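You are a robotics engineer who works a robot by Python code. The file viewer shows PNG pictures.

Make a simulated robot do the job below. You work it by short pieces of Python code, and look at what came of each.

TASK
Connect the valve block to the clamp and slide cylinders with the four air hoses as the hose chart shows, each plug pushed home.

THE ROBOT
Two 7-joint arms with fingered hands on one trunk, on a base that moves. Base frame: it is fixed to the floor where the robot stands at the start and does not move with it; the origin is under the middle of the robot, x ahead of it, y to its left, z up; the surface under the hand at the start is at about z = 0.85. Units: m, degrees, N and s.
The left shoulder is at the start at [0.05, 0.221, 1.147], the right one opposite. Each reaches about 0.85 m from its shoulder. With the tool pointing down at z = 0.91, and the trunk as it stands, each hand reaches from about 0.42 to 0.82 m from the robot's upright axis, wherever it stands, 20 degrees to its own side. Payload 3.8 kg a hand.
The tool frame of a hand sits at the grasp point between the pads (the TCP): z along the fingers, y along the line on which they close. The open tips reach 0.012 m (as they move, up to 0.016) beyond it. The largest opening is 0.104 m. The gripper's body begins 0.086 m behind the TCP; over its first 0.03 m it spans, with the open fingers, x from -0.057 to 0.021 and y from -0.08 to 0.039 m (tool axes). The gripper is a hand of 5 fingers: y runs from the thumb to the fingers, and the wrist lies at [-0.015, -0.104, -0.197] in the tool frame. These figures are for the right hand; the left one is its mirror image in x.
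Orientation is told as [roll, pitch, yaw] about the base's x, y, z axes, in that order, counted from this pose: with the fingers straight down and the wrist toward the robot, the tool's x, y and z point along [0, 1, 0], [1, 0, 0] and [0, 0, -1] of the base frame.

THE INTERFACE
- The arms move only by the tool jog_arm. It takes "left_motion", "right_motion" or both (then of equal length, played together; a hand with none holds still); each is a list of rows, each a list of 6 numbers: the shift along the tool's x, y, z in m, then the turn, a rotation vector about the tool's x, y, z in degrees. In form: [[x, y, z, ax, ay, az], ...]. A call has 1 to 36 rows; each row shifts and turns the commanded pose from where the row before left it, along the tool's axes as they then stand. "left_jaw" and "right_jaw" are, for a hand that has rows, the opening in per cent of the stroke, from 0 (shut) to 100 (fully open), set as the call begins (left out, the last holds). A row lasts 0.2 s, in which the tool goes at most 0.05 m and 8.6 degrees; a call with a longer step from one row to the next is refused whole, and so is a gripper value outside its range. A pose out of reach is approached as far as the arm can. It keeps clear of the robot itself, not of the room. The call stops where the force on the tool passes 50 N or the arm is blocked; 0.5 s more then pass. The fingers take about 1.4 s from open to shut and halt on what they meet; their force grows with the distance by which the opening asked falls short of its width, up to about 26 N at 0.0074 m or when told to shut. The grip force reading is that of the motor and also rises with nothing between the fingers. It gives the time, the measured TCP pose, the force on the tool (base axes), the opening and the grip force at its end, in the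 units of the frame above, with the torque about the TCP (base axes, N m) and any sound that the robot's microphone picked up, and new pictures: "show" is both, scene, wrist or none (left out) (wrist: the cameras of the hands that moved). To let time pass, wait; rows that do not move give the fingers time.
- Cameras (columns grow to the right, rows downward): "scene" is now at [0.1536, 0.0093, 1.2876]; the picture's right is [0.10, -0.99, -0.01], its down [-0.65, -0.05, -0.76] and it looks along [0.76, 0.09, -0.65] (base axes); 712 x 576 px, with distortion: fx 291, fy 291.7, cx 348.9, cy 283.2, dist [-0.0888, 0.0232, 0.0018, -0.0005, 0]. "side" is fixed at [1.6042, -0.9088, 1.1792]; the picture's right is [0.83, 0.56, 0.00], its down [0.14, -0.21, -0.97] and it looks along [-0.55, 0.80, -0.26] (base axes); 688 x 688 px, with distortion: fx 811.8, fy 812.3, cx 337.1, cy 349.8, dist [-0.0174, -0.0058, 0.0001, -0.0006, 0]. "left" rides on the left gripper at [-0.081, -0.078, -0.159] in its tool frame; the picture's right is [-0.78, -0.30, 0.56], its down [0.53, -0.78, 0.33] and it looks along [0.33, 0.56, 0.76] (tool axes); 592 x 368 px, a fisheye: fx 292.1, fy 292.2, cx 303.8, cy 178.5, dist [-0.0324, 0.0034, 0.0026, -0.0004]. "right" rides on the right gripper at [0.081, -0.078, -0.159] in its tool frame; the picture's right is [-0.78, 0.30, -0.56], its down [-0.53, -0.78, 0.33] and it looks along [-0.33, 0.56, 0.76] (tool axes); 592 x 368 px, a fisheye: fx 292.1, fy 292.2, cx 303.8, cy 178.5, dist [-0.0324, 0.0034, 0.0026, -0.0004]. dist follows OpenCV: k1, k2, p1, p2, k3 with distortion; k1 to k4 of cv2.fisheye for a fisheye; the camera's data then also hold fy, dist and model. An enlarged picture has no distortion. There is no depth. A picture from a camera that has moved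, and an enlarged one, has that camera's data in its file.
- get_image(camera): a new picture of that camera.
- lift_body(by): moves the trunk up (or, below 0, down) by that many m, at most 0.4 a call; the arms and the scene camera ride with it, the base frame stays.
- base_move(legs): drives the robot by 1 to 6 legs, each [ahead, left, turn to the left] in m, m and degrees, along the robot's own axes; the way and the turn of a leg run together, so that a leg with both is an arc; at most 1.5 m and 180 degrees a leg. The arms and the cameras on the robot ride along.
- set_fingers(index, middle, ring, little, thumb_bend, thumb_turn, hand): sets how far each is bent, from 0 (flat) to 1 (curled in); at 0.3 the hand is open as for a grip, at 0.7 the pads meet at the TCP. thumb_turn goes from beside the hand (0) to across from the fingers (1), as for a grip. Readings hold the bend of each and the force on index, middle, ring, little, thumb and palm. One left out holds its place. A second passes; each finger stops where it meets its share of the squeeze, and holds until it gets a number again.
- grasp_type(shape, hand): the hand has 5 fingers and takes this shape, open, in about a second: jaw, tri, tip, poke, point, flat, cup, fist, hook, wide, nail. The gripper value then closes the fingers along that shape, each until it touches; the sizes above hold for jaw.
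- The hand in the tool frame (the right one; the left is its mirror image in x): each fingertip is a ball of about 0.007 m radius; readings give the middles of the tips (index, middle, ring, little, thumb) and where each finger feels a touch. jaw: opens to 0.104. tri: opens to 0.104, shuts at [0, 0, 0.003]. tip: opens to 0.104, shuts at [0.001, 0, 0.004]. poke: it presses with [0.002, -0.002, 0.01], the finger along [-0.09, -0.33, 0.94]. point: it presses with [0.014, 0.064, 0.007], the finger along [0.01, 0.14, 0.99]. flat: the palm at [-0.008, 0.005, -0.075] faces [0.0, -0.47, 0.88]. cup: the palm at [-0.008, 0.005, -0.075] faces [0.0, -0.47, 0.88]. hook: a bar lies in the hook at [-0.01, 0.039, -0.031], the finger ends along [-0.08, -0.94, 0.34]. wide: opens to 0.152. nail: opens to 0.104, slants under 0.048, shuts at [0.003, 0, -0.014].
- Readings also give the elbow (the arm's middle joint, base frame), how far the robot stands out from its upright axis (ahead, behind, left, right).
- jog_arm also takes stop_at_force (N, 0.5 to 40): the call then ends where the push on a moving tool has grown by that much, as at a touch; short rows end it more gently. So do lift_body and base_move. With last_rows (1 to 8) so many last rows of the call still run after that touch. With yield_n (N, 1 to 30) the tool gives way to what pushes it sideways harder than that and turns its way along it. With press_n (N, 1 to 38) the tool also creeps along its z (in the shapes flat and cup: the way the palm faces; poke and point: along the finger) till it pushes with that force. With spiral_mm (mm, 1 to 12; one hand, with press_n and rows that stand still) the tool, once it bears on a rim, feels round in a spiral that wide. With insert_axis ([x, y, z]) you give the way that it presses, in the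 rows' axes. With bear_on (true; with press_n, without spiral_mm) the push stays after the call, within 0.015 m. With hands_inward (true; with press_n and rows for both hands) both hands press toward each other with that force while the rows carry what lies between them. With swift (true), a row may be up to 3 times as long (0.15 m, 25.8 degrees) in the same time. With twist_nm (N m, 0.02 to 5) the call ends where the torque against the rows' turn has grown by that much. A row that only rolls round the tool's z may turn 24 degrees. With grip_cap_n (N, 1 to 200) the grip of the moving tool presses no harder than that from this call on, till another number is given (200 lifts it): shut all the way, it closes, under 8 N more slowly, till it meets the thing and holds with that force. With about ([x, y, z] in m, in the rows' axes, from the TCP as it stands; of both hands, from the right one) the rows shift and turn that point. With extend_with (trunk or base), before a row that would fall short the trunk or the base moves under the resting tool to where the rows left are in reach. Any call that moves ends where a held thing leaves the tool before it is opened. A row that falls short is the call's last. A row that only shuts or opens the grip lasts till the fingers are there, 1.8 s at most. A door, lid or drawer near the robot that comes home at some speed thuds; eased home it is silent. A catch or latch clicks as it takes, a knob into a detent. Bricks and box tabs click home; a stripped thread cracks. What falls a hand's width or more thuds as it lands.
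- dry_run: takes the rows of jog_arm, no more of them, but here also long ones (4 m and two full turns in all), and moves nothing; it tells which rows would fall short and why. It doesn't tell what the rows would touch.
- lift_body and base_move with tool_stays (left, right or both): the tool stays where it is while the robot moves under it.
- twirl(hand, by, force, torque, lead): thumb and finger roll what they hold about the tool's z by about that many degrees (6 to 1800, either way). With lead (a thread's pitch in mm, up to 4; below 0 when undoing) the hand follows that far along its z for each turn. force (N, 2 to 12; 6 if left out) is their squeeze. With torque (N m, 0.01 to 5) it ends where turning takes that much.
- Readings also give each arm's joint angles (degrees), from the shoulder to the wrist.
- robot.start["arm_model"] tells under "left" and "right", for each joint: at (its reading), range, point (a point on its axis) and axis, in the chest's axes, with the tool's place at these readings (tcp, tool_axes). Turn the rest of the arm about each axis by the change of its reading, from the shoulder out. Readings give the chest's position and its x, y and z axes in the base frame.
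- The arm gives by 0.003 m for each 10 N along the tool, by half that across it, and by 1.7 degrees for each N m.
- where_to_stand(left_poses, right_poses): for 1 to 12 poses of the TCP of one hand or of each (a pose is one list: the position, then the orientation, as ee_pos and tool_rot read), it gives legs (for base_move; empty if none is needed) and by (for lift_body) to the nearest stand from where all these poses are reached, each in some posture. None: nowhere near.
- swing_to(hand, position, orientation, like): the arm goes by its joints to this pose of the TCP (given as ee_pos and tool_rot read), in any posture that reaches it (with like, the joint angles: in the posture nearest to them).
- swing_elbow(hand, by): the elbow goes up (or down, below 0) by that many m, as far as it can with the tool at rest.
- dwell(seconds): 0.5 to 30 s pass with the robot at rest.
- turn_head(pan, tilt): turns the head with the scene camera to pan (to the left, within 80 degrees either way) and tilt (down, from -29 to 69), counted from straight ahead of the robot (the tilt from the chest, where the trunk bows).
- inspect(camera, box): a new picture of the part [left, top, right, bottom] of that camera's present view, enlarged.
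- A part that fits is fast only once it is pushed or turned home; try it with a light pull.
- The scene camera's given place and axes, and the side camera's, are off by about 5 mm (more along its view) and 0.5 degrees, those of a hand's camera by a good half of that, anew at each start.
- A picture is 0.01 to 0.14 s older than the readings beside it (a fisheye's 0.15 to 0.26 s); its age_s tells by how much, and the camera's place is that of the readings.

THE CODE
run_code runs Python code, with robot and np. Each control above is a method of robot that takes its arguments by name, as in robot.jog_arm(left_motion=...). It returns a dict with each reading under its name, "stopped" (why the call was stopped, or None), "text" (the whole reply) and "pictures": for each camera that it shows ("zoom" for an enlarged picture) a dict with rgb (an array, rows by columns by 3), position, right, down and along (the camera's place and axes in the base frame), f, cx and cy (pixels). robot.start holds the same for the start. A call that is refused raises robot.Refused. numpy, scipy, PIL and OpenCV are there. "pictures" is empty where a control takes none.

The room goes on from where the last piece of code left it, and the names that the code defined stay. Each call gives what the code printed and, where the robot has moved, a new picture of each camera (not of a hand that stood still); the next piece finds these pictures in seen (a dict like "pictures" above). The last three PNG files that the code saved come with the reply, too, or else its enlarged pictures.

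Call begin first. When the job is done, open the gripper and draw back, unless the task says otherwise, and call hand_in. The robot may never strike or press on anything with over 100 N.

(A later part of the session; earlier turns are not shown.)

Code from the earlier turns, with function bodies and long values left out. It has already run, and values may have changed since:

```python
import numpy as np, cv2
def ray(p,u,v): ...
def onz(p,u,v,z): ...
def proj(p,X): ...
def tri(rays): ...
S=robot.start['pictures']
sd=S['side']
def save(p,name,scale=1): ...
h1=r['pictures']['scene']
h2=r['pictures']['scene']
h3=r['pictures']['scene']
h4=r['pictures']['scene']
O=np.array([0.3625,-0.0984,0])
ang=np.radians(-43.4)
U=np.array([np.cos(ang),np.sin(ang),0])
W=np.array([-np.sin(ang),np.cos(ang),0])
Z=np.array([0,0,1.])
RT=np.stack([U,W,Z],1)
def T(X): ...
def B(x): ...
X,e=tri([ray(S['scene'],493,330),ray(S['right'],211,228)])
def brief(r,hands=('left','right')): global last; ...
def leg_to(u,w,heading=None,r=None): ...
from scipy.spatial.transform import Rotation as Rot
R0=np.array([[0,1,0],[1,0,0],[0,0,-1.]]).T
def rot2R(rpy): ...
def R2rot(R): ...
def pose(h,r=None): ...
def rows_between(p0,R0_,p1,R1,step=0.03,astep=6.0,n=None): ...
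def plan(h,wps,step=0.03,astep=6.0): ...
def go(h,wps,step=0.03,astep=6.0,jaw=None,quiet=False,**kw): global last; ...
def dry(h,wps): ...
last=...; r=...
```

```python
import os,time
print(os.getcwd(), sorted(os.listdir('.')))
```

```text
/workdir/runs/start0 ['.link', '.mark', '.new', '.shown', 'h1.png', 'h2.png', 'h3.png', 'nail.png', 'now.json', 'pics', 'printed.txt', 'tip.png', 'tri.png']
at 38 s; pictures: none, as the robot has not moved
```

View /workdir/runs/start0/tri.png

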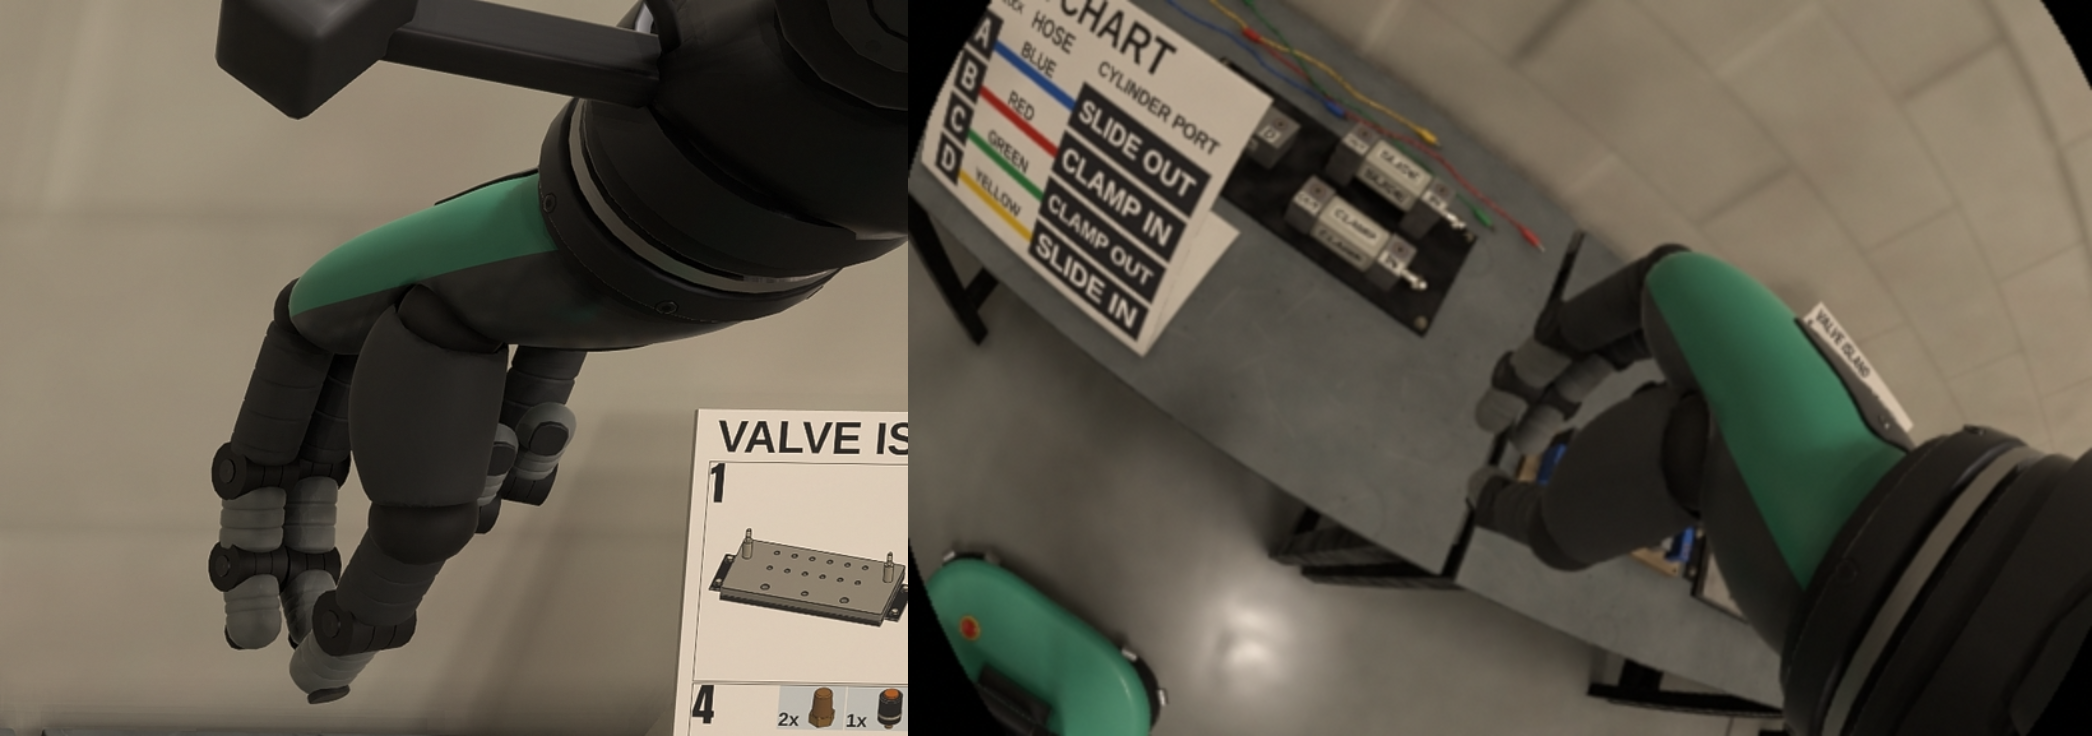

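View /workdir/runs/start0/tip.png

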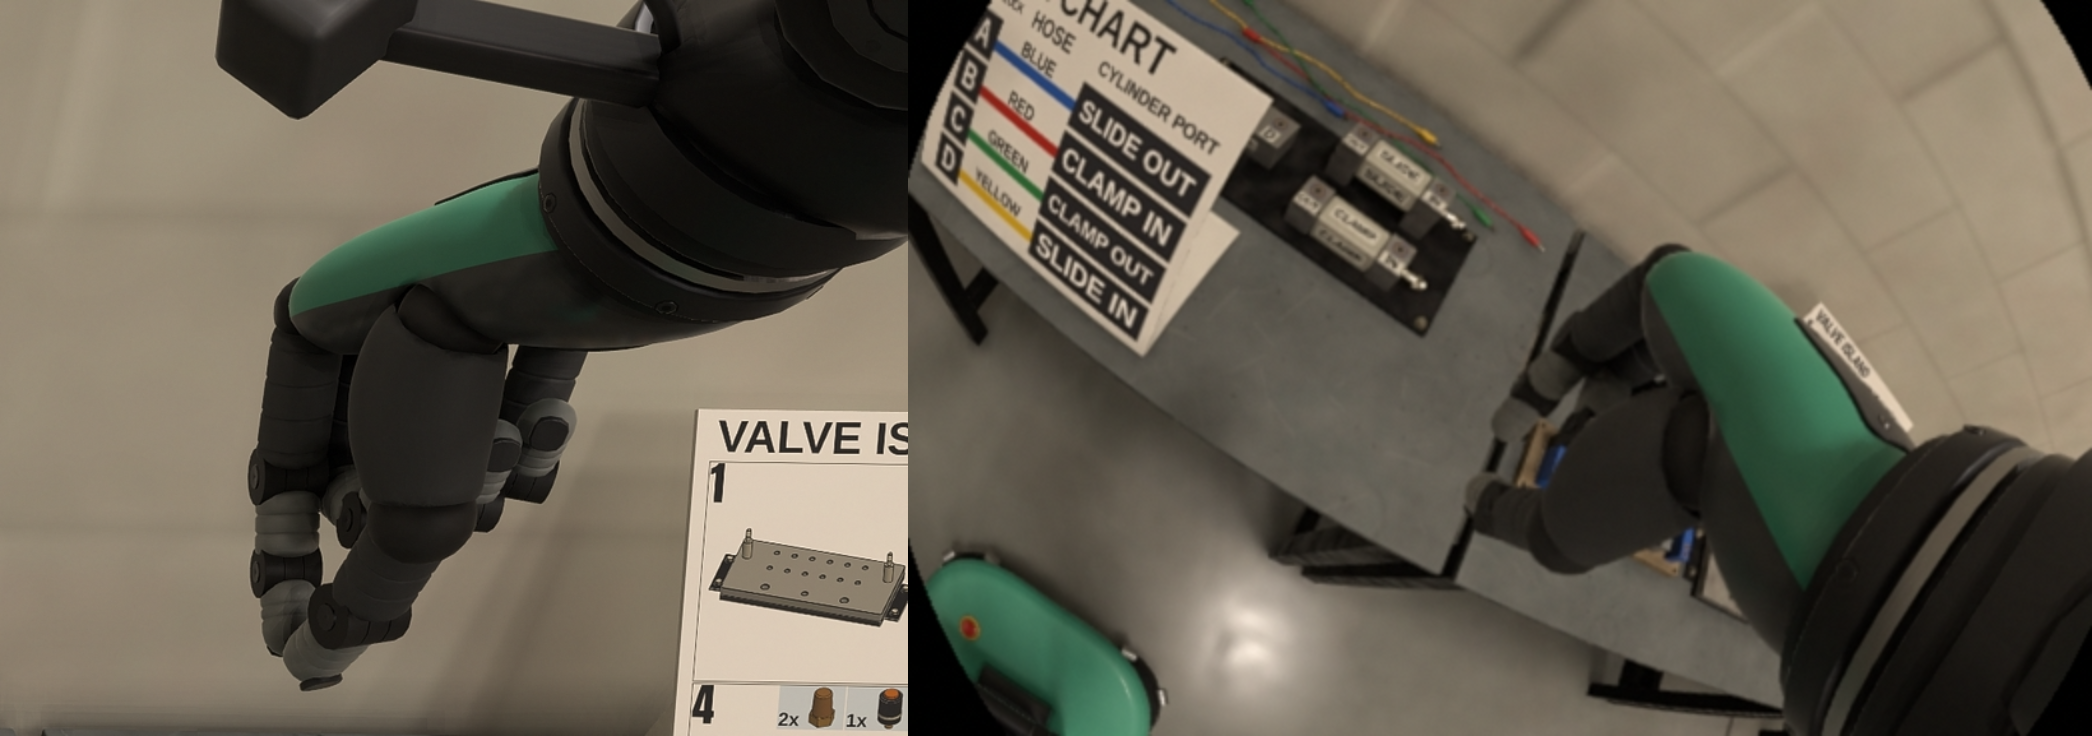

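```python
AM=robot.start['arm_model']
def fk(h,q):
    m=AM[h]; R=np.eye(3); t=np.zeros(3); pts=[]; axs=[]
    for i in range(7):
        a=np.array(m['axis'][i],float); a/=np.linalg.norm(a); p=np.array(m['point'][i])
        pts.append(R@p+t); axs.append(R@a)
        Ri=Rot.from_rotvec(a*np.radians(q[i]-m['at'][i])).as_matrix()
        t=R@(p-Ri@p)+t; R=R@Ri
    return R@np.array(m['tcp'])+t, R@np.array(m['tool_axes']).T, np.array(pts), np.array(axs)
def chestT(r=None):
    r=r or last
    return T(r['chest position']), RT.T@np.array(r['chest axes']).T
def fkT(h,q,ch=None):
    c,Rc=ch or chestT()
    p,R,pts,axs=fk(h,q)
    return Rc@p+c, Rc@R, pts@Rc.T+c, axs@Rc.T
for h in ['left','right']:
    p,R,pts,axs=fkT(h,last[h+'_joint angles']); p0,R0_=pose(h)
    print(h,p-p0,np.degrees(Rot.from_matrix(R.T@R0_).as_rotvec())); print(pts, T(last[h+'_elbow']))
    print('wrist pts in tool',(pts[4:]-p)@R, axs[4:]@R)
def zoom(cam,box):
    return robot.inspect(camera=cam,box=[int(round(b)) for b in box])['pictures']['zoom']
zs1=zoom('side',[430,530,550,650]); zs2=zoom('side',[195,345,315,465]); zs3=zoom('side',[170,385,350,565])
for z_ in (zs1,zs2,zs3): print({a:b for a,b in z_.items() if a!='rgb'})
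```

```text
left [-0.0016 -0.0001  0.0012] [0.079  0.0537 0.0792]
[[ 0.4606 -0.5668  1.3755]
 [ 0.3916 -0.5675  1.3755]
 [ 0.3561 -0.5227  1.309 ]
 [ 0.2843 -0.3931  1.1651]
 [ 0.3352 -0.3216  1.2298]
 [ 0.4521 -0.2259  1.3939]
 [ 0.4518 -0.1928  1.3499]] [ 0.2825 -0.3931  1.1647]
wrist pts in tool [[ 0.1326 -0.1989 -0.033 ]
 [ 0.015  -0.1045 -0.1973]
 [ 0.0151 -0.0714 -0.1534]] [[ 0.5271 -0.4234  0.7369]
 [-0.8291 -0.4465  0.3364]
 [-0.0001 -0.6018 -0.7987]]
right [-0.0004 -0.0013  0.0013] [ 0.1067 -0.1336  0.1491]
[[ 0.7647 -0.5637  1.3755]
 [ 0.8338 -0.563   1.3755]
 [ 0.899  -0.535   1.4268]
 [ 1.0405 -0.4422  1.5452]
 [ 1.0002 -0.341   1.5392]
 [ 0.8759 -0.1619  1.4918]
 [ 0.8756 -0.1288  1.4478]] [ 1.0394 -0.4402  1.543 ]
wrist pts in tool [[-0.1371 -0.285  -0.2443]
 [-0.015  -0.1044 -0.1972]
 [-0.015  -0.0713 -0.1533]] [[ 0.5475  0.8097  0.2113]
 [-0.6882  0.5794 -0.4365]
 [ 0.0001  0.6019  0.7987]]
{'position': array([ 1.6042, -0.9088,  1.1792]), 'right': array([0.8258, 0.564 , 0.    ]), 'down': array([ 0.1449, -0.2122, -0.9664]), 'along': array([-0.545 ,  0.7981, -0.257 ]), 'f': 4617.9, 'cx': -528.9, 'cy': -1025.6, 'age_s': 0.034}
{'position': array([ 1.6042, -0.9088,  1.1792]), 'right': array([0.8258, 0.564 , 0.    ]), 'down': array([ 0.1449, -0.2122, -0.9664]), 'along': array([-0.545 ,  0.7981, -0.257 ]), 'f': 4652.7, 'cx': 814.6, 'cy': 27.4, 'age_s': 0.034}
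{'position': array([ 1.6042, -0.9088,  1.1792]), 'right': array([0.8258, 0.564 , 0.    ]), 'down': array([ 0.1449, -0.2122, -0.9664]), 'along': array([-0.545 ,  0.7981, -0.257 ]), 'f': 3096.9, 'cx': 638.4, 'cy': -134.1, 'age_s': 0.034}
at 38 s; pictures: 035_zoom.png, 036_zoom.png, 037_zoom.png
```

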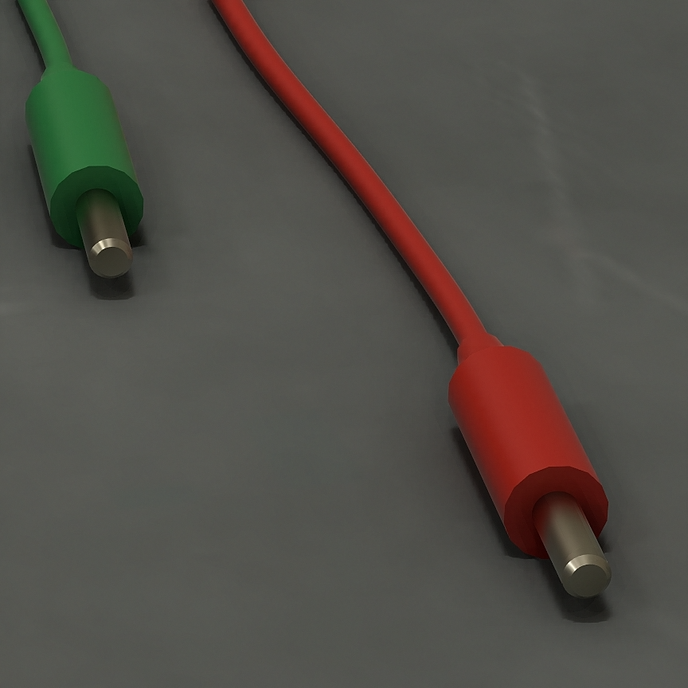

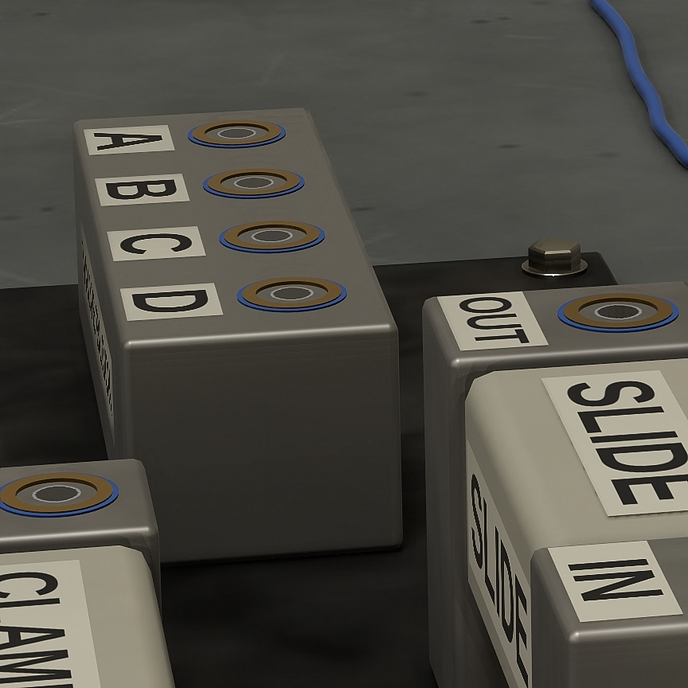

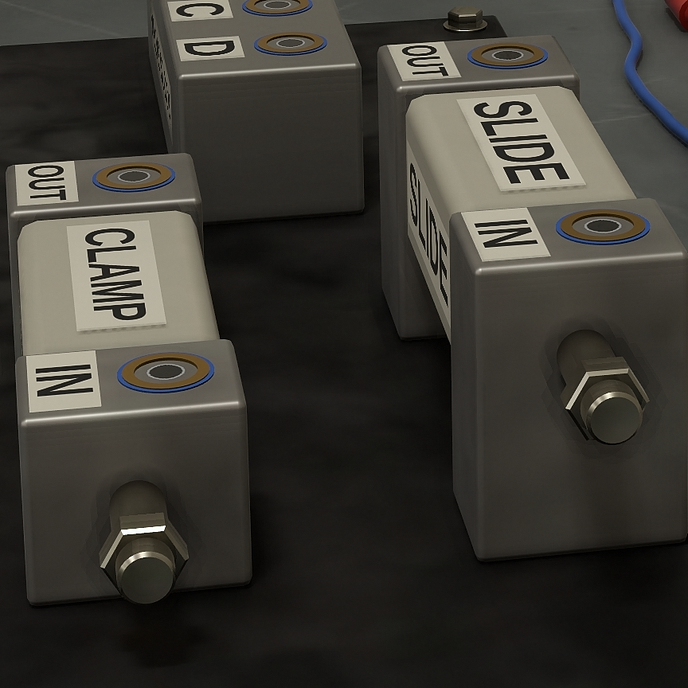

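```python
r=robot.grasp_type(shape='tip',hand='right'); last=r
r=robot.grasp_type(shape='tip',hand='left'); last=r
r=go('left',[([0.37,-0.08,1.29],None)],jaw=40)
r=robot.swing_elbow(hand='left',by=0.25); brief(r)
r=robot.jog_arm(right_motion=[[0]*6]*3,right_jaw=40); last=r
r=robot.base_move(legs=[leg_to(0.60,-0.33)]); brief(r)
r=robot.turn_head(pan=0,tilt=45); brief(r)
```

```text
t 41.1 stopped None
  left T [ 0.3675 -0.0804  1.2877] rot [0.0, 0.3, 47.1] F [0.8, 0.4, 0.0] op 0.0396 gf 0.0 q [53.1, 40.8, -22.3, 110.9, 45.7, -106.3, 31.4] elbT [ 0.2079 -0.3702  1.258 ]
  base T [ 0.6139 -0.5739] 47.1 chest [ 0.6121 -0.6034  1.374 ] trunk [-0.445, 0.012]
t 43.9 stopped None
  left T [ 0.3674 -0.0807  1.2876] rot [0.0, 0.2, 47.1] F [0.7, -0.1, 0.8] op 0.0379 gf 0.1 q [145.0, 56.0, -136.2, 111.2, 88.5, -57.5, 51.4] elbT [ 0.1597 -0.4482  1.5114]
  right T [ 0.8601 -0.0567  1.293 ] rot [-0.1, 0.2, 47.1] F [0.3, -0.2, -0.2] op 0.1041 gf 0.1 q [-28.3, 131.4, 32.2, 106.4, 97.4, -49.2, 46.6] elbT [ 1.04   -0.442   1.5441]
  base T [ 0.614 -0.574] 47.1 chest [ 0.6135 -0.6044  1.376 ] trunk [-0.445, 0.012]
t 48.9 stopped None
  left T [0.3566 0.1697 1.288 ] rot [-0.1, 0.3, 46.8] F [-0.2, 1.4, 0.3] op 0.0379 gf 0.1 q [144.9, 56.0, -136.1, 111.2, 88.5, -57.6, 51.4] elbT [ 0.1457 -0.2009  1.5089]
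  right T [0.8471 0.1912 1.292 ] rot [0.1, 0.2, 46.9] F [-0.2, -0.9, -0.4] op 0.0408 gf 0.1 q [-28.2, 131.4, 32.2, 106.4, 97.4, -49.2, 46.6] elbT [ 1.0265 -0.1963  1.5462]
  base T [ 0.5984 -0.3307] 47.2 chest [ 0.5977 -0.3567  1.3751] trunk [-0.445, 0.011]
t 50.0 stopped None
  left T [0.3554 0.168  1.288 ] rot [0.0, 0.2, 46.8] F [-0.4, 0.2, -0.3] op 0.0379 gf 0.1 q [144.9, 56.0, -136.1, 111.2, 88.5, -57.6, 51.4] elbT [ 0.1457 -0.2009  1.5089]
  right T [0.848  0.1882 1.2929] rot [0.1, 0.2, 46.9] F [0.8, 0.5, 0.3] op 0.0408 gf 0.0 q [-28.2, 131.4, 32.2, 106.4, 97.4, -49.2, 46.6] elbT [ 1.0265 -0.1963  1.5462]
  base T [ 0.5984 -0.3308] 47.2 chest [ 0.5986 -0.3582  1.3748] trunk [-0.445, 0.011]
at 50 s; pictures: scene, right, left, side
```

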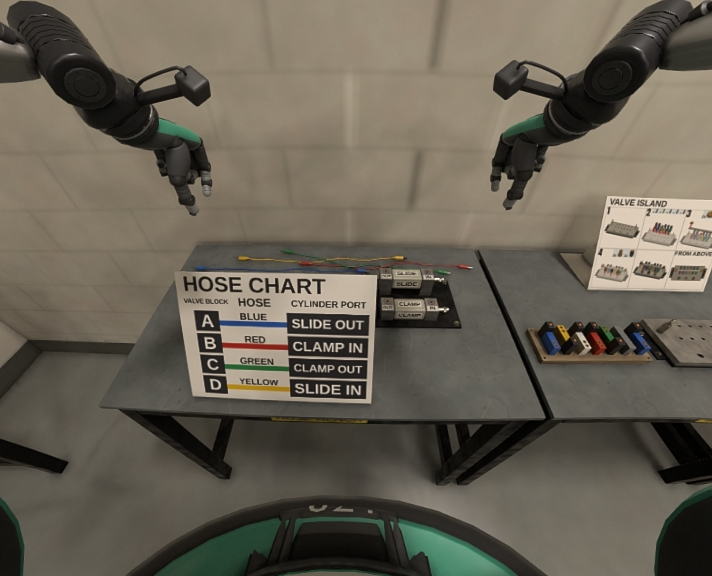

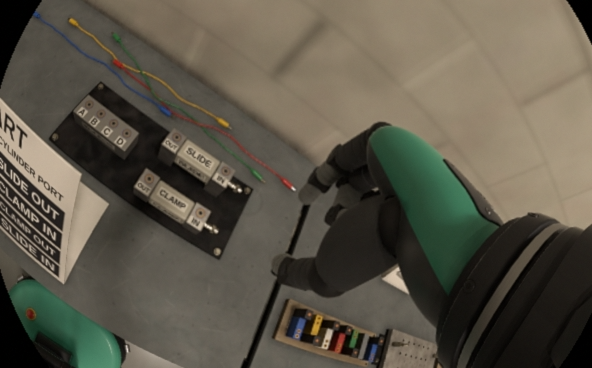

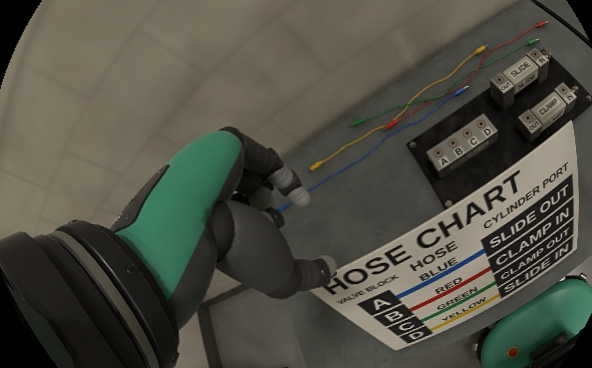

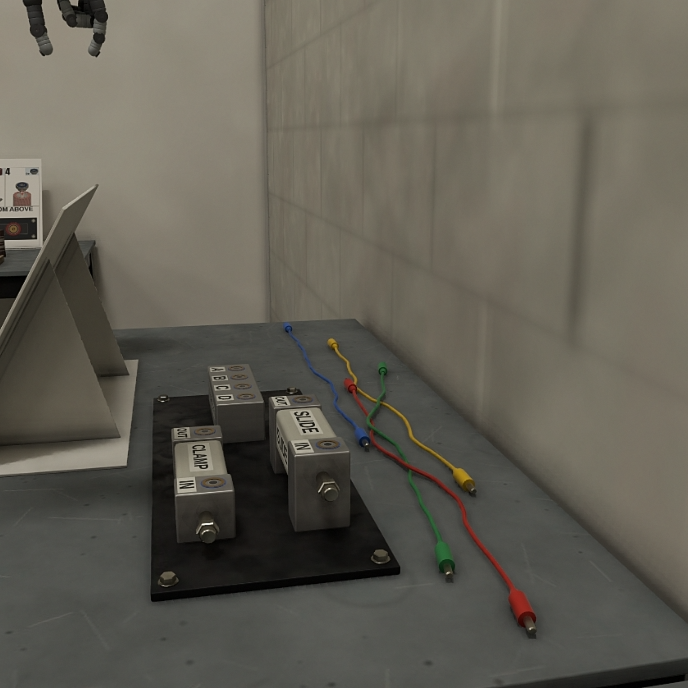

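```python
zl=zoom('left',[410,30,590,190]); zr=zoom('right',[60,80,250,250]); zc=zoom('scene',[340,235,490,345])
print(zl['rgb'].shape,zr['rgb'].shape,zc['rgb'].shape)
```

```text
(592, 592, 3) (592, 592, 3) (577, 712, 3)
at 50 s; pictures: 046_zoom.png, 047_zoom.png, 048_zoom.png
```

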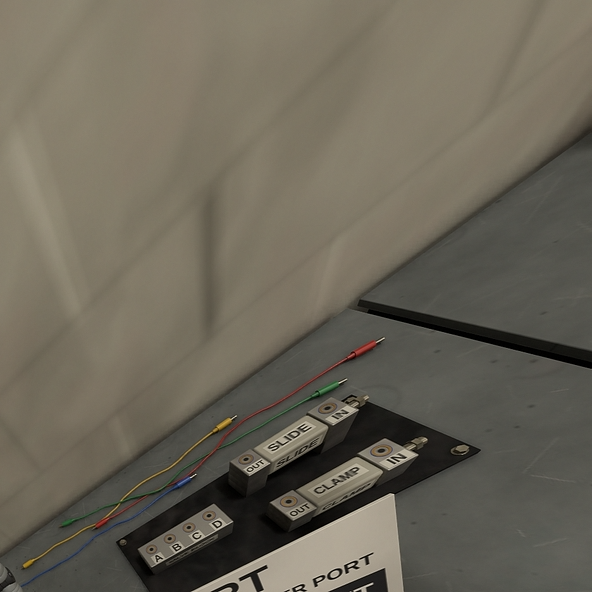

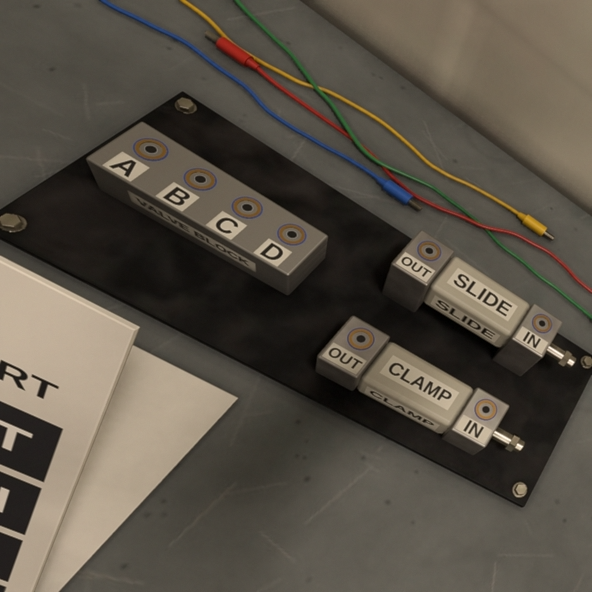

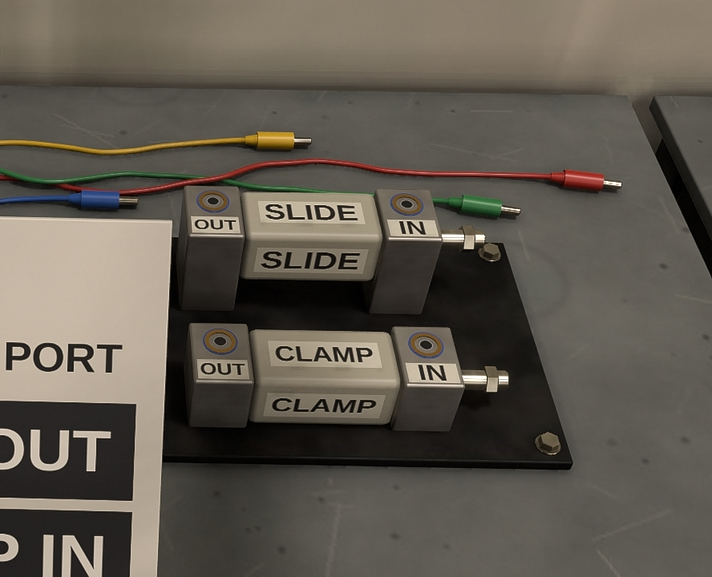

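```python
obs={
'A':[(zs2,237,133),(zr,151,149),(zl,152,549.5)],
'B':[(zs2,254,183),(zr,200,179),(zl,171,539)],
'C':[(zs2,272.5,236),(zr,247,208),(zl,190,528)],
'D':[(zs2,292,293.5),(zr,291.5,234.5),(zl,209,516.5)],
'SO':[(zs3,507.5,55),(zr,429,251),(zl,245,459),(zc,213,201)],
'SI':[(zs3,603,226),(zr,542,323),(zl,327.5,408.5),(zc,406,204.5)],
'CO':[(zs3,134,176),(zr,360.5,338.5),(zl,288,502),(zc,220.5,341)],
'CI':[(zs3,166,372),(zr,485.5,409.5),(zl,380,451.5),(zc,426,344.5)],
'chartR':[(zr,138,327),(zl,395,494),(zc,171,221)],
'redtip':[(zs1,588,578),(zl,385,339),(zc,621,185)],
'greentip':[(zs1,111,260),(zl,346,380),(zc,521,211)],
}
P={}
for k,v in obs.items():
    X,e=tri([ray(*a) for a in v]); P[k]=T(X); print(k,T(X),np.array(e)*1000)
for n,uv in dict(rb=(564,180),rf=(604,183),rt=(621,185),gb=(463,205),gf=(501,209),gt=(521,211),yb=(257,141),yf=(294,141),yt=(311,141),bb=(82,200),bf=(119,201),bt=(138,201)).items():
    print(n,T(onz(zc,*uv,0.8565)))
print('wall',T(onz(zc,400,90,0.85)))
```

```text
A [0.4932 0.3493 0.9012] [2.3183 2.9333 0.6621]
B [0.5314 0.3486 0.9012] [1.7908 3.0677 1.3481]
C [0.5691 0.3483 0.9008] [1.3771 2.5998 1.229 ]
D [0.6058 0.3487 0.9003] [1.6192 2.4878 0.9446]
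SO [0.7025 0.3955 0.9237] [1.55   2.1829 1.7489 2.9881]
SI [0.8263 0.3945 0.9233] [1.246  3.0635 0.3807 3.5025]
CO [0.7015 0.2983 0.8976] [1.6568 2.7236 0.9264 2.3677]
CI [0.8253 0.2976 0.8969] [1.6021 2.5526 1.3665 2.8309]
chartR [0.6511 0.1799 1.1084] [2.6337 1.8231 1.2713]
redtip [1.0154 0.4951 0.8503] [3.2483 0.2073 3.287 ]
greentip [0.9342 0.4658 0.8505] [1.9881 1.5946 3.2056]
rb [0.971  0.4885 0.8565]
rf [0.9991 0.4855 0.8565]
rt [1.0107 0.4834 0.8565]
gb [0.8922 0.4613 0.8565]
gf [0.9183 0.4574 0.8565]
gt [0.9319 0.4554 0.8565]
yb [0.7533 0.5305 0.8565]
yf [0.7809 0.5307 0.8565]
yt [0.7936 0.5308 0.8565]
bb [0.6217 0.4645 0.8565]
bf [0.648  0.4636 0.8565]
bt [0.6616 0.4638 0.8565]
wall [0.8739 0.6011 0.85  ]
at 50 s; pictures: none, as the robot has not moved
```

```python
def RTool(yaw=0,lean=0,pitch=0):
    # table frame: fingers down, y along +w; lean>0 points the fingers toward +u (before yaw)
    Rb=np.array([[-1,0,0],[0,1,0],[0,0,-1.]]).T
    return Rot.from_euler('z',yaw,degrees=True).as_matrix()@Rot.from_euler('x',pitch,degrees=True).as_matrix()@Rot.from_euler('y',-lean,degrees=True).as_matrix()@Rb
print(pose('right')[1], RTool(0,30)[:,2])
wp=[([0.98,0.0,1.22],RTool(0,-45,-35))]
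print(dry('right',wp)['text'])
```

```text
[[-1.     -0.0052 -0.0017]
 [-0.0052  1.     -0.0035]
 [ 0.0017 -0.0035 -1.    ]] [ 0.5    0.    -0.866]
every row is in reach
right fingertips at the last pose, as now bent (base frame): [[1.088, -0.754, 1.202], [1.112, -0.789, 1.245], [1.121, -0.805, 1.242], [1.129, -0.816, 1.24], [1.057, -0.788, 1.235]]
at 50 s; pictures: scene, side
```

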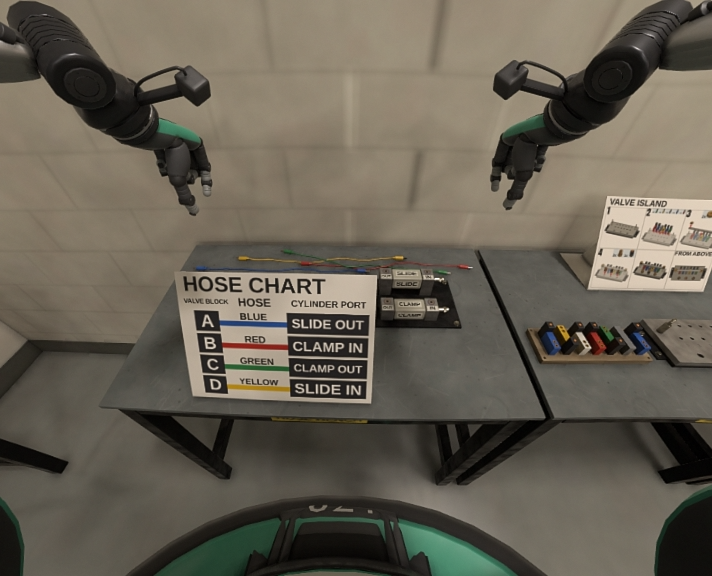

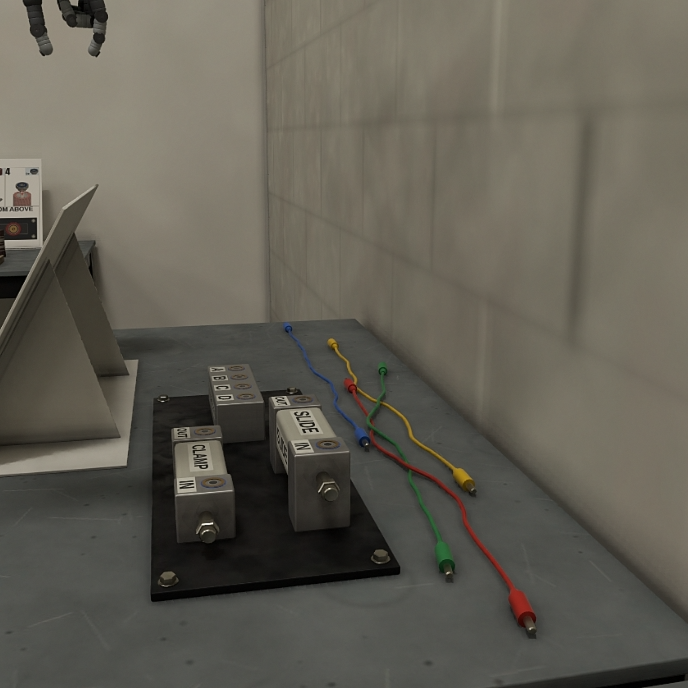

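```python
r=go('right',wp)
```

```text
t 52.6 stopped None
  right T [0.9786 0.0018 1.2196] rot [45.2, 34.9, 46.8] F [-0.5, -0.1, 0.0] op 0.0408 gf 0.0 q [-14.9, 66.5, 35.1, 102.4, 105.7, -99.0, 35.8] elbT [ 1.0944 -0.3191  1.2741]
  base T [ 0.5984 -0.3308] 47.2 chest [ 0.5984 -0.3579  1.3748] trunk [-0.445, 0.011]
at 53 s; pictures: scene, right, side
```

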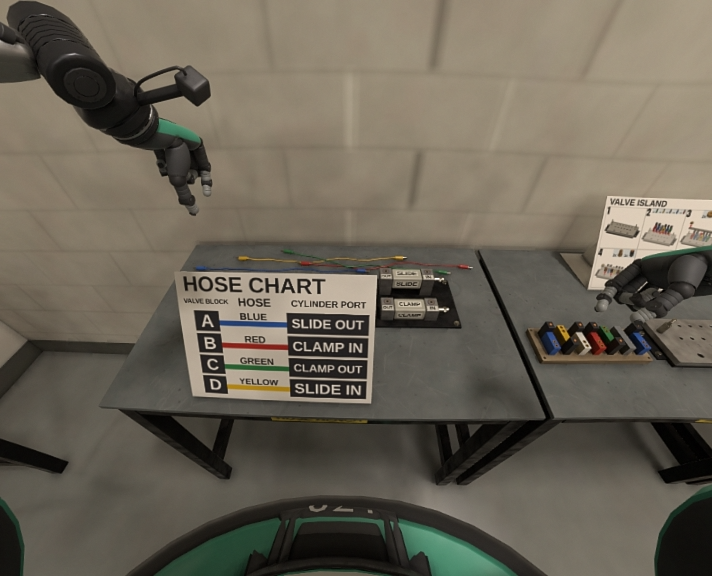

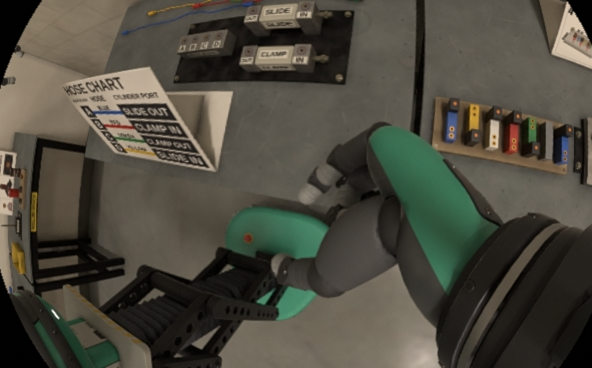

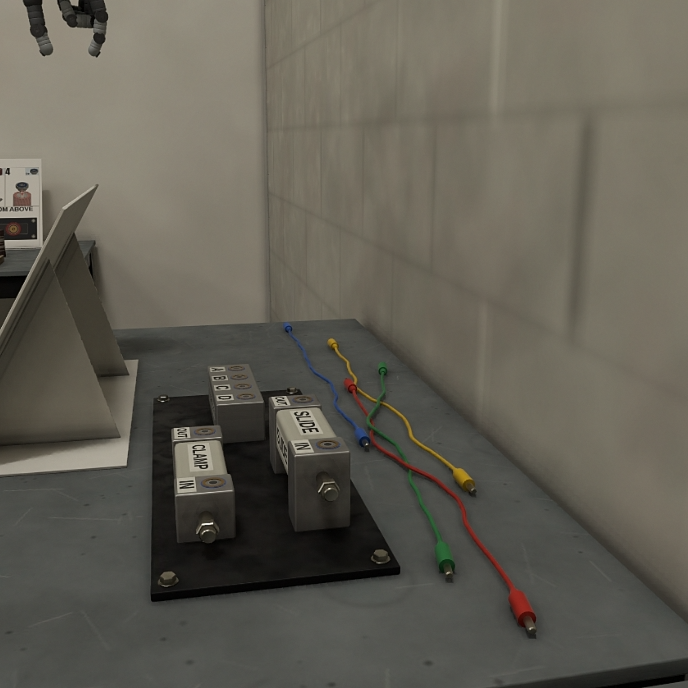

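```python
pr=seen['right']
save(pr,'a.png',1.6)
for n,uv in dict(plateFL=(63,287),plateFR=(150,348),link1=(143,268),link2=(222,248),link3=(277,315),basefront=(270,208),basefront2=(240,212),chestfront=(25,292)).items():
    o,d=ray(pr,*uv); o=T(o); d=d@RT
    print(n,[ (o+d*(u-o[0])/d[0]).round(3).tolist() for u in (0.48,0.6,0.72)], (o+d*(0.25-o[2])/d[2]).round(3))
```

```text
plateFL [[0.48, -0.255, 1.152], [0.6, -0.192, 1.206], [0.72, -0.129, 1.261]] [-1.506 -1.296  0.25 ]
plateFR [[0.48, -0.52, 0.885], [0.6, -0.4, 0.997], [0.72, -0.279, 1.11]] [-0.198 -1.201  0.25 ]
link1 [[0.48, -0.251, 0.903], [0.6, -0.189, 1.011], [0.72, -0.127, 1.12]] [-0.242 -0.624  0.25 ]
link2 [[0.48, -0.251, 0.511], [0.6, -0.189, 0.705], [0.72, -0.127, 0.898]] [ 0.318 -0.334  0.25 ]
link3 [[0.48, -0.831, -0.219], [0.6, -0.644, 0.132], [0.72, -0.456, 0.483]] [ 0.64  -0.581  0.25 ]
basefront [[0.48, -0.113, 0.123], [0.6, -0.081, 0.4], [0.72, -0.049, 0.678]] [ 0.535 -0.099  0.25 ]
basefront2 [[0.48, -0.119, 0.41], [0.6, -0.086, 0.625], [0.72, -0.052, 0.84]] [ 0.391 -0.144  0.25 ]
chestfront [[0.48, -0.25, 1.248], [0.6, -0.188, 1.282], [0.72, -0.126, 1.316]] [-3.085 -2.091  0.25 ]
at 53 s; pictures: a.png
```

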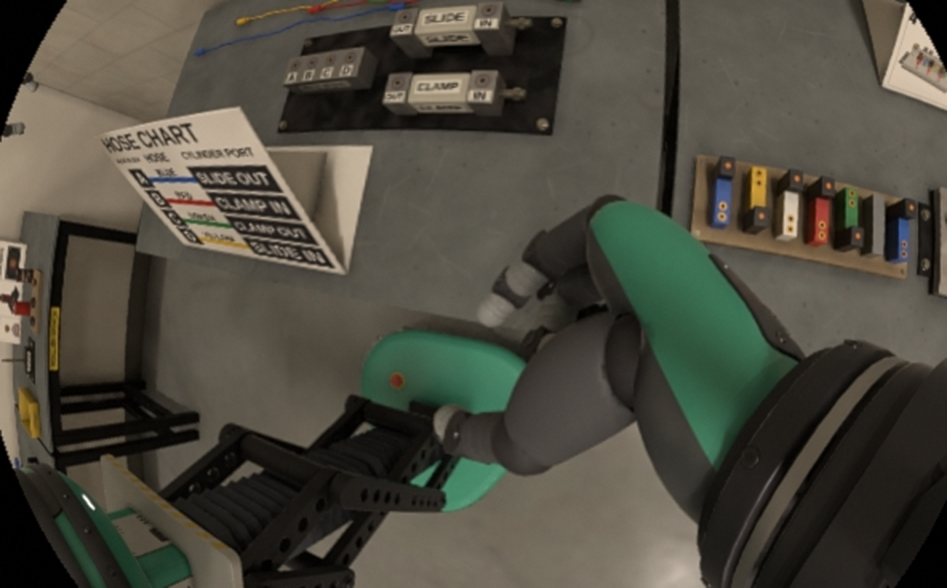

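```python
cam=T(seen['scene']['position']); print(cam)
tgt=np.array([0.76,0.15,1.33]); d=tgt-cam; d/=np.linalg.norm(d)
yaw=-np.degrees(np.arctan2(d[0],d[1])); pit=np.degrees(np.arcsin(d[2]))
wp=[(tgt,RTool(yaw,0,pit))]; print(yaw,pit,dry('right',wp)['text'])
r=go('right',wp,jaw=14)
r=robot.turn_head(pan=yaw,tilt=-pit-5); last=r
def projT(p,X): return proj(p,np.array([B(x) for x in np.atleast_2d(X)]))
def zoomat(cam,X,half):
    p=robot.get_image(camera=cam)['pictures'][cam]
    u,v=projT(p,X); H,Wd=p['rgb'].shape[:2]
    return zoom(cam,[max(0,u-half),max(0,v-half),min(Wd,u+half),min(H,v+half)])
p,R=pose('right')
z=zoomat('scene',p+R@[0,0,-0.05],65)
im=z['rgb'].copy()
for x in np.arange(-0.06,0.061,0.02):
    for zz in np.arange(-0.1,0.021,0.02):
        u,v=projT(z,p+R@[x,0.01,zz]); cv2.circle(im,(int(u),int(v)),2,(255,0,0) if abs(x)>1e-6 and abs(zz)>1e-6 else (0,255,0),-1)
save(im,'a.png'); print(last['right_fingertips'])
```

```text
[ 0.598  -0.2435  1.5091]
-22.375600858752712 -22.825602367360073 every row is in reach
right fingertips at the last pose, as now bent (base frame): [[1.04, -0.503, 1.315], [1.035, -0.515, 1.375], [1.042, -0.529, 1.383], [1.048, -0.539, 1.39], [0.993, -0.524, 1.338]]
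t 55.2 stopped None
  right T [0.7614 0.1505 1.3299] rot [-0.2, 22.9, 24.1] F [0.1, -0.1, 0.0] op 0.014 gf 0.0 q [-39.1, 146.3, 49.6, 90.3, 117.5, -79.0, 64.3] elbT [ 0.9611 -0.1383  1.5611]
  base T [ 0.5984 -0.3308] 47.2 chest [ 0.5986 -0.3583  1.3745] trunk [-0.445, 0.011]
[[0.0006, 0.0139, 0.0046], [-0.0091, -0.004, -0.0471], [-0.0247, -0.007, -0.0553], [-0.0369, -0.0083, -0.0624], [-0.0003, -0.0148, 0.0027]]
at 57 s; pictures: scene, right, side, a.png
```

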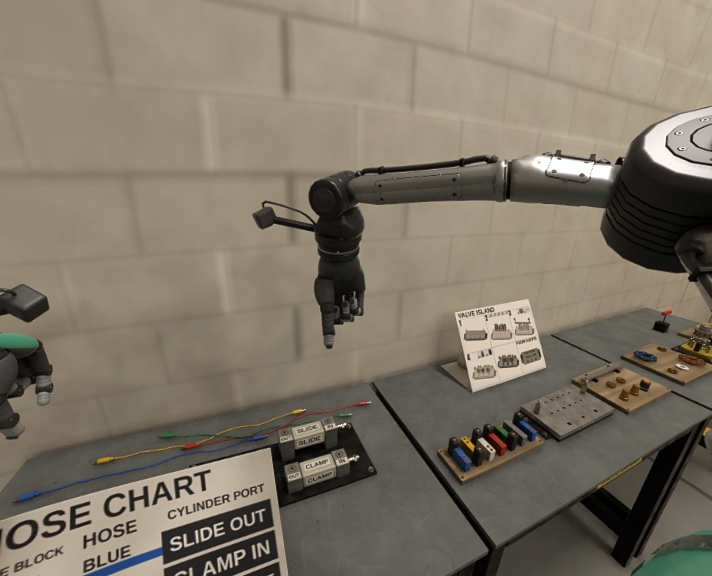

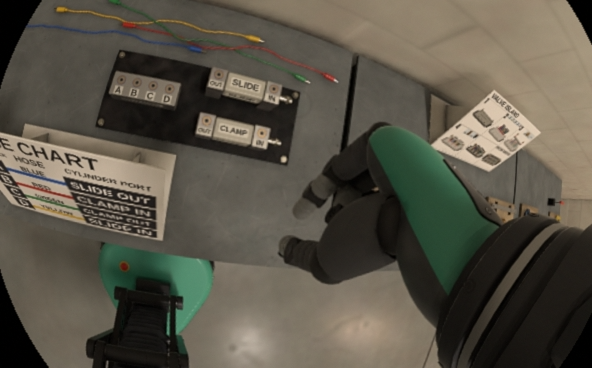

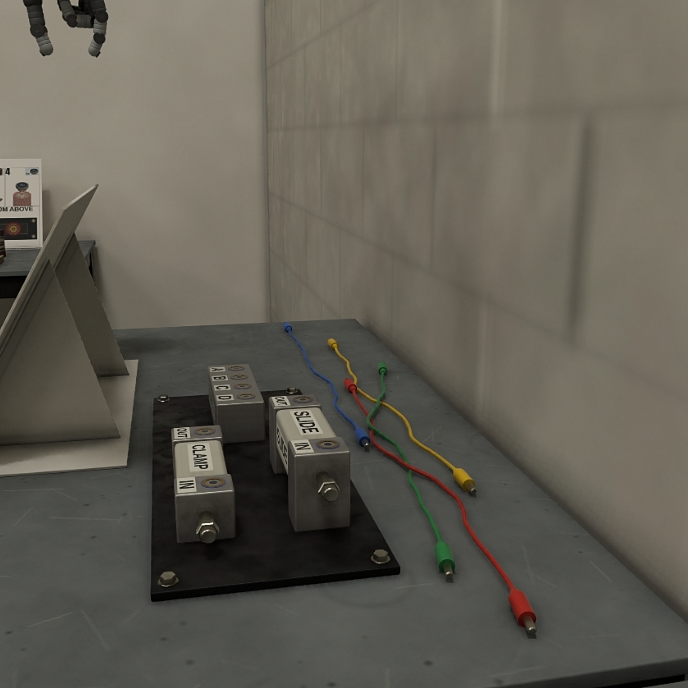

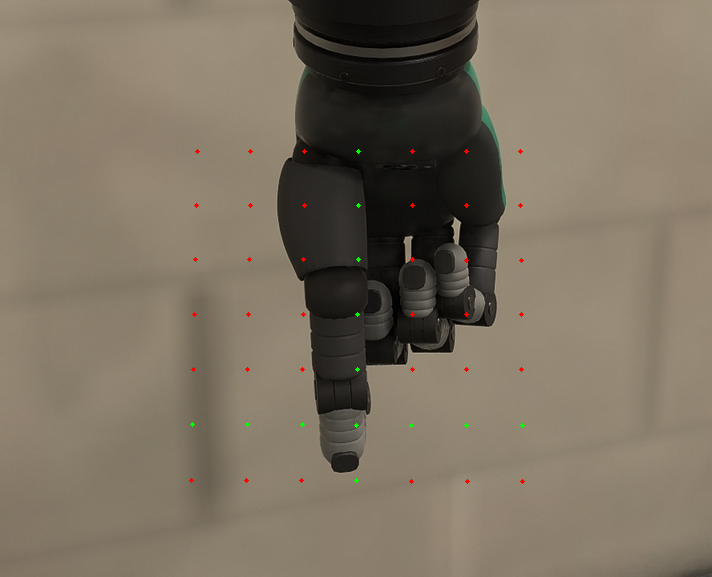

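```python
from scipy.optimize import least_squares
_AX={h:[np.array(a,float)/np.linalg.norm(a) for a in AM[h]['axis']] for h in AM}
_K={h:[np.array([[0,-a[2],a[1]],[a[2],0,-a[0]],[-a[1],a[0],0]]) for a in _AX[h]] for h in AM}
_PT={h:np.array(AM[h]['point']) for h in AM}
def fk(h,q):
    m=AM[h]; R=np.eye(3); t=np.zeros(3); pts=np.zeros((7,3)); axs=np.zeros((7,3))
    for i in range(7):
        p=_PT[h][i]; K=_K[h][i]; th=np.radians(q[i]-m['at'][i])
        pts[i]=R@p+t; axs[i]=R@_AX[h][i]
        Ri=np.eye(3)+np.sin(th)*K+(1-np.cos(th))*(K@K)
        t=R@(p-Ri@p)+t; R=R@Ri
    return R@np.array(m['tcp'])+t, R@np.array(m['tool_axes']).T, pts, axs
LIM=np.array(AM['right']['range'])
def chest_at(u,w,hd,z=1.375):
    # hd: degrees turned left from facing the bench
    k=(1.375-z)/0.223; pit=np.radians(8.1*k); off=-0.028+0.041*k
    a=np.radians(90+hd); Rc=Rot.from_euler('z',a).as_matrix()@Rot.from_euler('y',pit).as_matrix()
    return np.array([u+off*np.cos(a),w+off*np.sin(a),z]),Rc
HS=np.array([[0.012,0.03,-0.04,0.012],[0.008,0.025,-0.08,0.018],[-0.045,0.02,-0.048,0.011],[-0.03,0.02,-0.04,0.011],[-0.04,0.015,-0.085,0.018],[0.005,-0.035,-0.07,0.02],[0,-0.035,-0.035,0.012],
 [-0.015,-0.015,-0.10,0.04],[-0.015,-0.05,-0.125,0.04],[-0.015,-0.071,-0.153,0.042],[-0.015,-0.104,-0.197,0.052],[0.085,-0.085,-0.168,0.028],[0.045,-0.08,-0.175,0.025]])
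def spheres(h,p,R,pts=None):
    hs=HS.copy()
    if h=='left': hs[:,0]*=-1
    S_=[np.c_[hs[:,:3]@R.T+p,hs[:,3]]]
    if pts is not None:
        sh,el,wr=pts[1],pts[3],pts[5]
        t=np.linspace(0.1,0.9,8)[:,None]
        S_.append(np.c_[el+(wr-el)*t,np.full(8,0.042)]); S_.append(np.r_[el,0.075][None])
        t=np.linspace(0,0.8,5)[:,None]
        S_.append(np.c_[sh+(el-sh)*t,np.full(5,0.06)])
    return np.vstack(S_)
def dbox(X,lo,hi):
    d=np.maximum(np.array(lo)-X,X-np.array(hi)); return np.linalg.norm(np.maximum(d,0),axis=1)+np.minimum(d.max(1),0)
def dchart(X):
    poly=np.array([[0.02,0.85],[0.225,0.85],[0.185,1.115],[0.17,1.115]])
    Q=X[:,1:3]; dm=np.full(len(X),9.); ins=np.ones(len(X),bool)
    for i in range(4):
        a=poly[i];b=poly[(i+1)%4];e=b-a;t=np.clip((Q-a)@e/(e@e),0,1)
        dm=np.minimum(dm,np.linalg.norm(Q-a-t[:,None]*e,axis=1)); ins&=(e[0]*(Q-a)[:,1]-e[1]*(Q-a)[:,0])>0
    d2=np.where(ins,-dm,dm); du=np.maximum(0.23-X[:,0],X[:,0]-0.655)
    d=np.stack([d2,du],1); return np.linalg.norm(np.maximum(d,0),axis=1)+np.minimum(d.max(1),0)
def clear(S_):
    X=S_[:,:3]; r=S_[:,3]
    return dict(chart=dchart(X)-r, wall=0.605-X[:,1]-r, table=dbox(X,[0,0,0.8],[2.2,0.6,0.85])-r,
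      valve=dbox(X,[0.47,0.312,0.8],[0.628,0.365,0.901])-r, slide=dbox(X,[0.685,0.365,0.8],[0.88,0.412,0.924])-r, clamp=dbox(X,[0.685,0.268,0.8],[0.88,0.314,0.898])-r,
      card=dbox(X,[1.2,0.3,0.8],[1.6,0.55,1.12])-r)
def minclear(h,q,ch):
    p,R,pts,_=fkT(h,q,ch); c=clear(spheres(h,p,R,pts)); return {k:round(float(v.min()),3) for k,v in c.items()}
def ik(h,p1,R1,ch,q0,wq=0.0,wc=1.0):
    def f(q):
        p,R,pts,_=fkT(h,q,ch)
        e=np.r_[(p-p1)*1000,np.degrees(Rot.from_matrix(R.T@R1).as_rotvec())*3]
        m=np.maximum(0,25-np.minimum(q-LIM[:,0],LIM[:,1]-q))*0.03
        Sx=spheres(h,p,R,pts)[len(HS):]
        c=np.maximum(0,0.07-(dchart(Sx[:,:3])-Sx[:,3]))*20*wc
        return np.r_[e,m,c,(q-q0)*wq]
    s=least_squares(f,np.clip(q0,LIM[:,0]+1,LIM[:,1]-1),bounds=(LIM[:,0],LIM[:,1]),max_nfev=60)
    return s.x,np.linalg.norm(s.fun[:6]),s.cost
SEEDS=[np.array(a,float) for a in ([-28,131,32,106,97,-49,46],[34,24,-24,100,21,-100,34],[60,60,-40,70,60,-60,30],[90,50,-90,70,90,-40,50],[30,70,0,60,0,-40,0],[40,60,0,60,-60,-40,0],[40,80,-20,60,120,-30,90],[40,60,0,60,-60,40,0])]
def iks(h,p1,R1,ch,seeds=SEEDS):
    out=[]
    for s in seeds:
        q,e,c=ik(h,np.array(p1,float),R1,ch,s,wq=0.002)
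        if e<1.5: out.append((c,q))
    out.sort(key=lambda a:a[0]); return [q for c,q in out]
def margin(q): return float(np.minimum(q-LIM[:,0],LIM[:,1]-q).min())
t0=time.time()
for base in [(0.35,-0.2,45),(0.45,-0.2,45),(0.55,-0.2,45),(0.5,-0.2,65),(0.65,-0.2,45)]:
  for zc_ in (1.375,1.28):
    ch=chest_at(*base,zc_); print('base',base,zc_)
    for n,p1,R1 in [('blueL',[0.09,0.475,0.859],RTool(0,-38)),('greenL',[0.37,0.56,0.859],RTool(0,-38)),('A135',[0.493,0.349,0.917],RTool(135,52)),('D135',[0.606,0.349,0.917],RTool(135,52))]:
        qs=iks('right',p1,R1,ch,SEEDS[2:7:2])
        print('   ',n,*( [qs[0].round(0),round(margin(qs[0])),minclear('right',qs[0],ch)['chart']] if qs else ['-']))
print(time.time()-t0)
```

```text
base (0.35, -0.2, 45) 1.375
    blueL [  59.   23. -113.   30.   -0.  -10.  168.] 4 0.031
    greenL [ 33.  48. -58.  29. 162. -18. -39.] 2 0.016
    A135 [-13.  90. -55.  81.  30.  54. -38.] 53 0.046
    D135 [-33.  87. -45.  63.  31.  73. -39.] 33 0.056
base (0.35, -0.2, 45) 1.28
    blueL [  83.   42. -125.   69.   14.  -24.  159.] 13 0.055
    greenL [ 44.  75. -77.  67. 153.  -4. -11.] 11 0.019
    A135 [-12. 112. -62.  98.  46.  61. -45.] 35 0.046
    D135 [  31.  107. -103.   82.   27.   72.  -36.] 40 0.056
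base (0.45, -0.2, 45) 1.375
    blueL -
    greenL [ 43.  35. -60.  17. 149. -15. -29.] 15 0.011
    A135 [ -2.  84. -54.  88.  20.  38. -30.] 56 0.046
    D135 [-20.  90. -50.  79.  30.  56. -38.] 46 0.056
base (0.45, -0.2, 45) 1.28
    blueL [  83.   17. -140.   42.   39.  -16.  155.] 7 0.021
    greenL [  72.   63. -110.   64.    3.   -4.  152.] 20 0.042
    A135 [-16. 111. -45. 106.  48.  45. -44.] 36 0.046
    D135 [ 36. 109. -95.  97.  23.  54. -31.] 38 0.056
base (0.55, -0.2, 45) 1.375
    blueL -
    greenL -
    A135 [  5.  73. -47.  90.  -6.  25.  -8.] 54 0.046
    D135 [-26.  83. -28.  88.  14.  39. -26.] 40 0.056
base (0.55, -0.2, 45) 1.28
    blueL -
    greenL [  79.   47. -122.   54.   16.   -7.  152.] 20 0.047
    A135 [ -2.  94. -38. 108.  18.  22. -18.] 36 0.046
    D135 [-16. 111. -47. 106.  48.  47. -44.] 36 0.056
base (0.5, -0.2, 65) 1.375
    blueL -
    greenL [ 20.  64. -63.  49. 103.   7.  46.] 47 0.07
    A135 [-27.  97. -57.  96.  69.  55. -62.] 39 0.046
    D135 [-24.  94. -76.  86.  67.  73. -61.] 42 0.056
base (0.5, -0.2, 65) 1.28
    blueL [  80.   47. -121.   60.   23.  -28.  157.] 15 0.057
    greenL [  76.   86. -123.   76.  145.   13.   19.] 19 0.085
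    A135 [  45.  118. -111.  112.   45.   43.  -47.] 29 0.046
    D135 [  41.  119. -122.  102.   43.   62.  -49.] 25 0.056
base (0.65, -0.2, 45) 1.375
    blueL -
    greenL -
    A135 [ 41.  64. -83.  85.   6.  16. -11.] 59 0.046
    D135 [ -4.  72. -38.  90. -10.  26.  -5.] 54 0.056
base (0.65, -0.2, 45) 1.28
    blueL -
    greenL [  75.   23. -132.   24.  124.   -5.   60.] 15 -0.004
    A135 [   2.   65.  -22.  105.  107.  -24. -120.] 39 0.046
    D135 [ -9.  98. -34. 108.  28.  25. -26.] 36 0.056
67.54890704154968
at 57 s; pictures: none, as the robot has not moved
```

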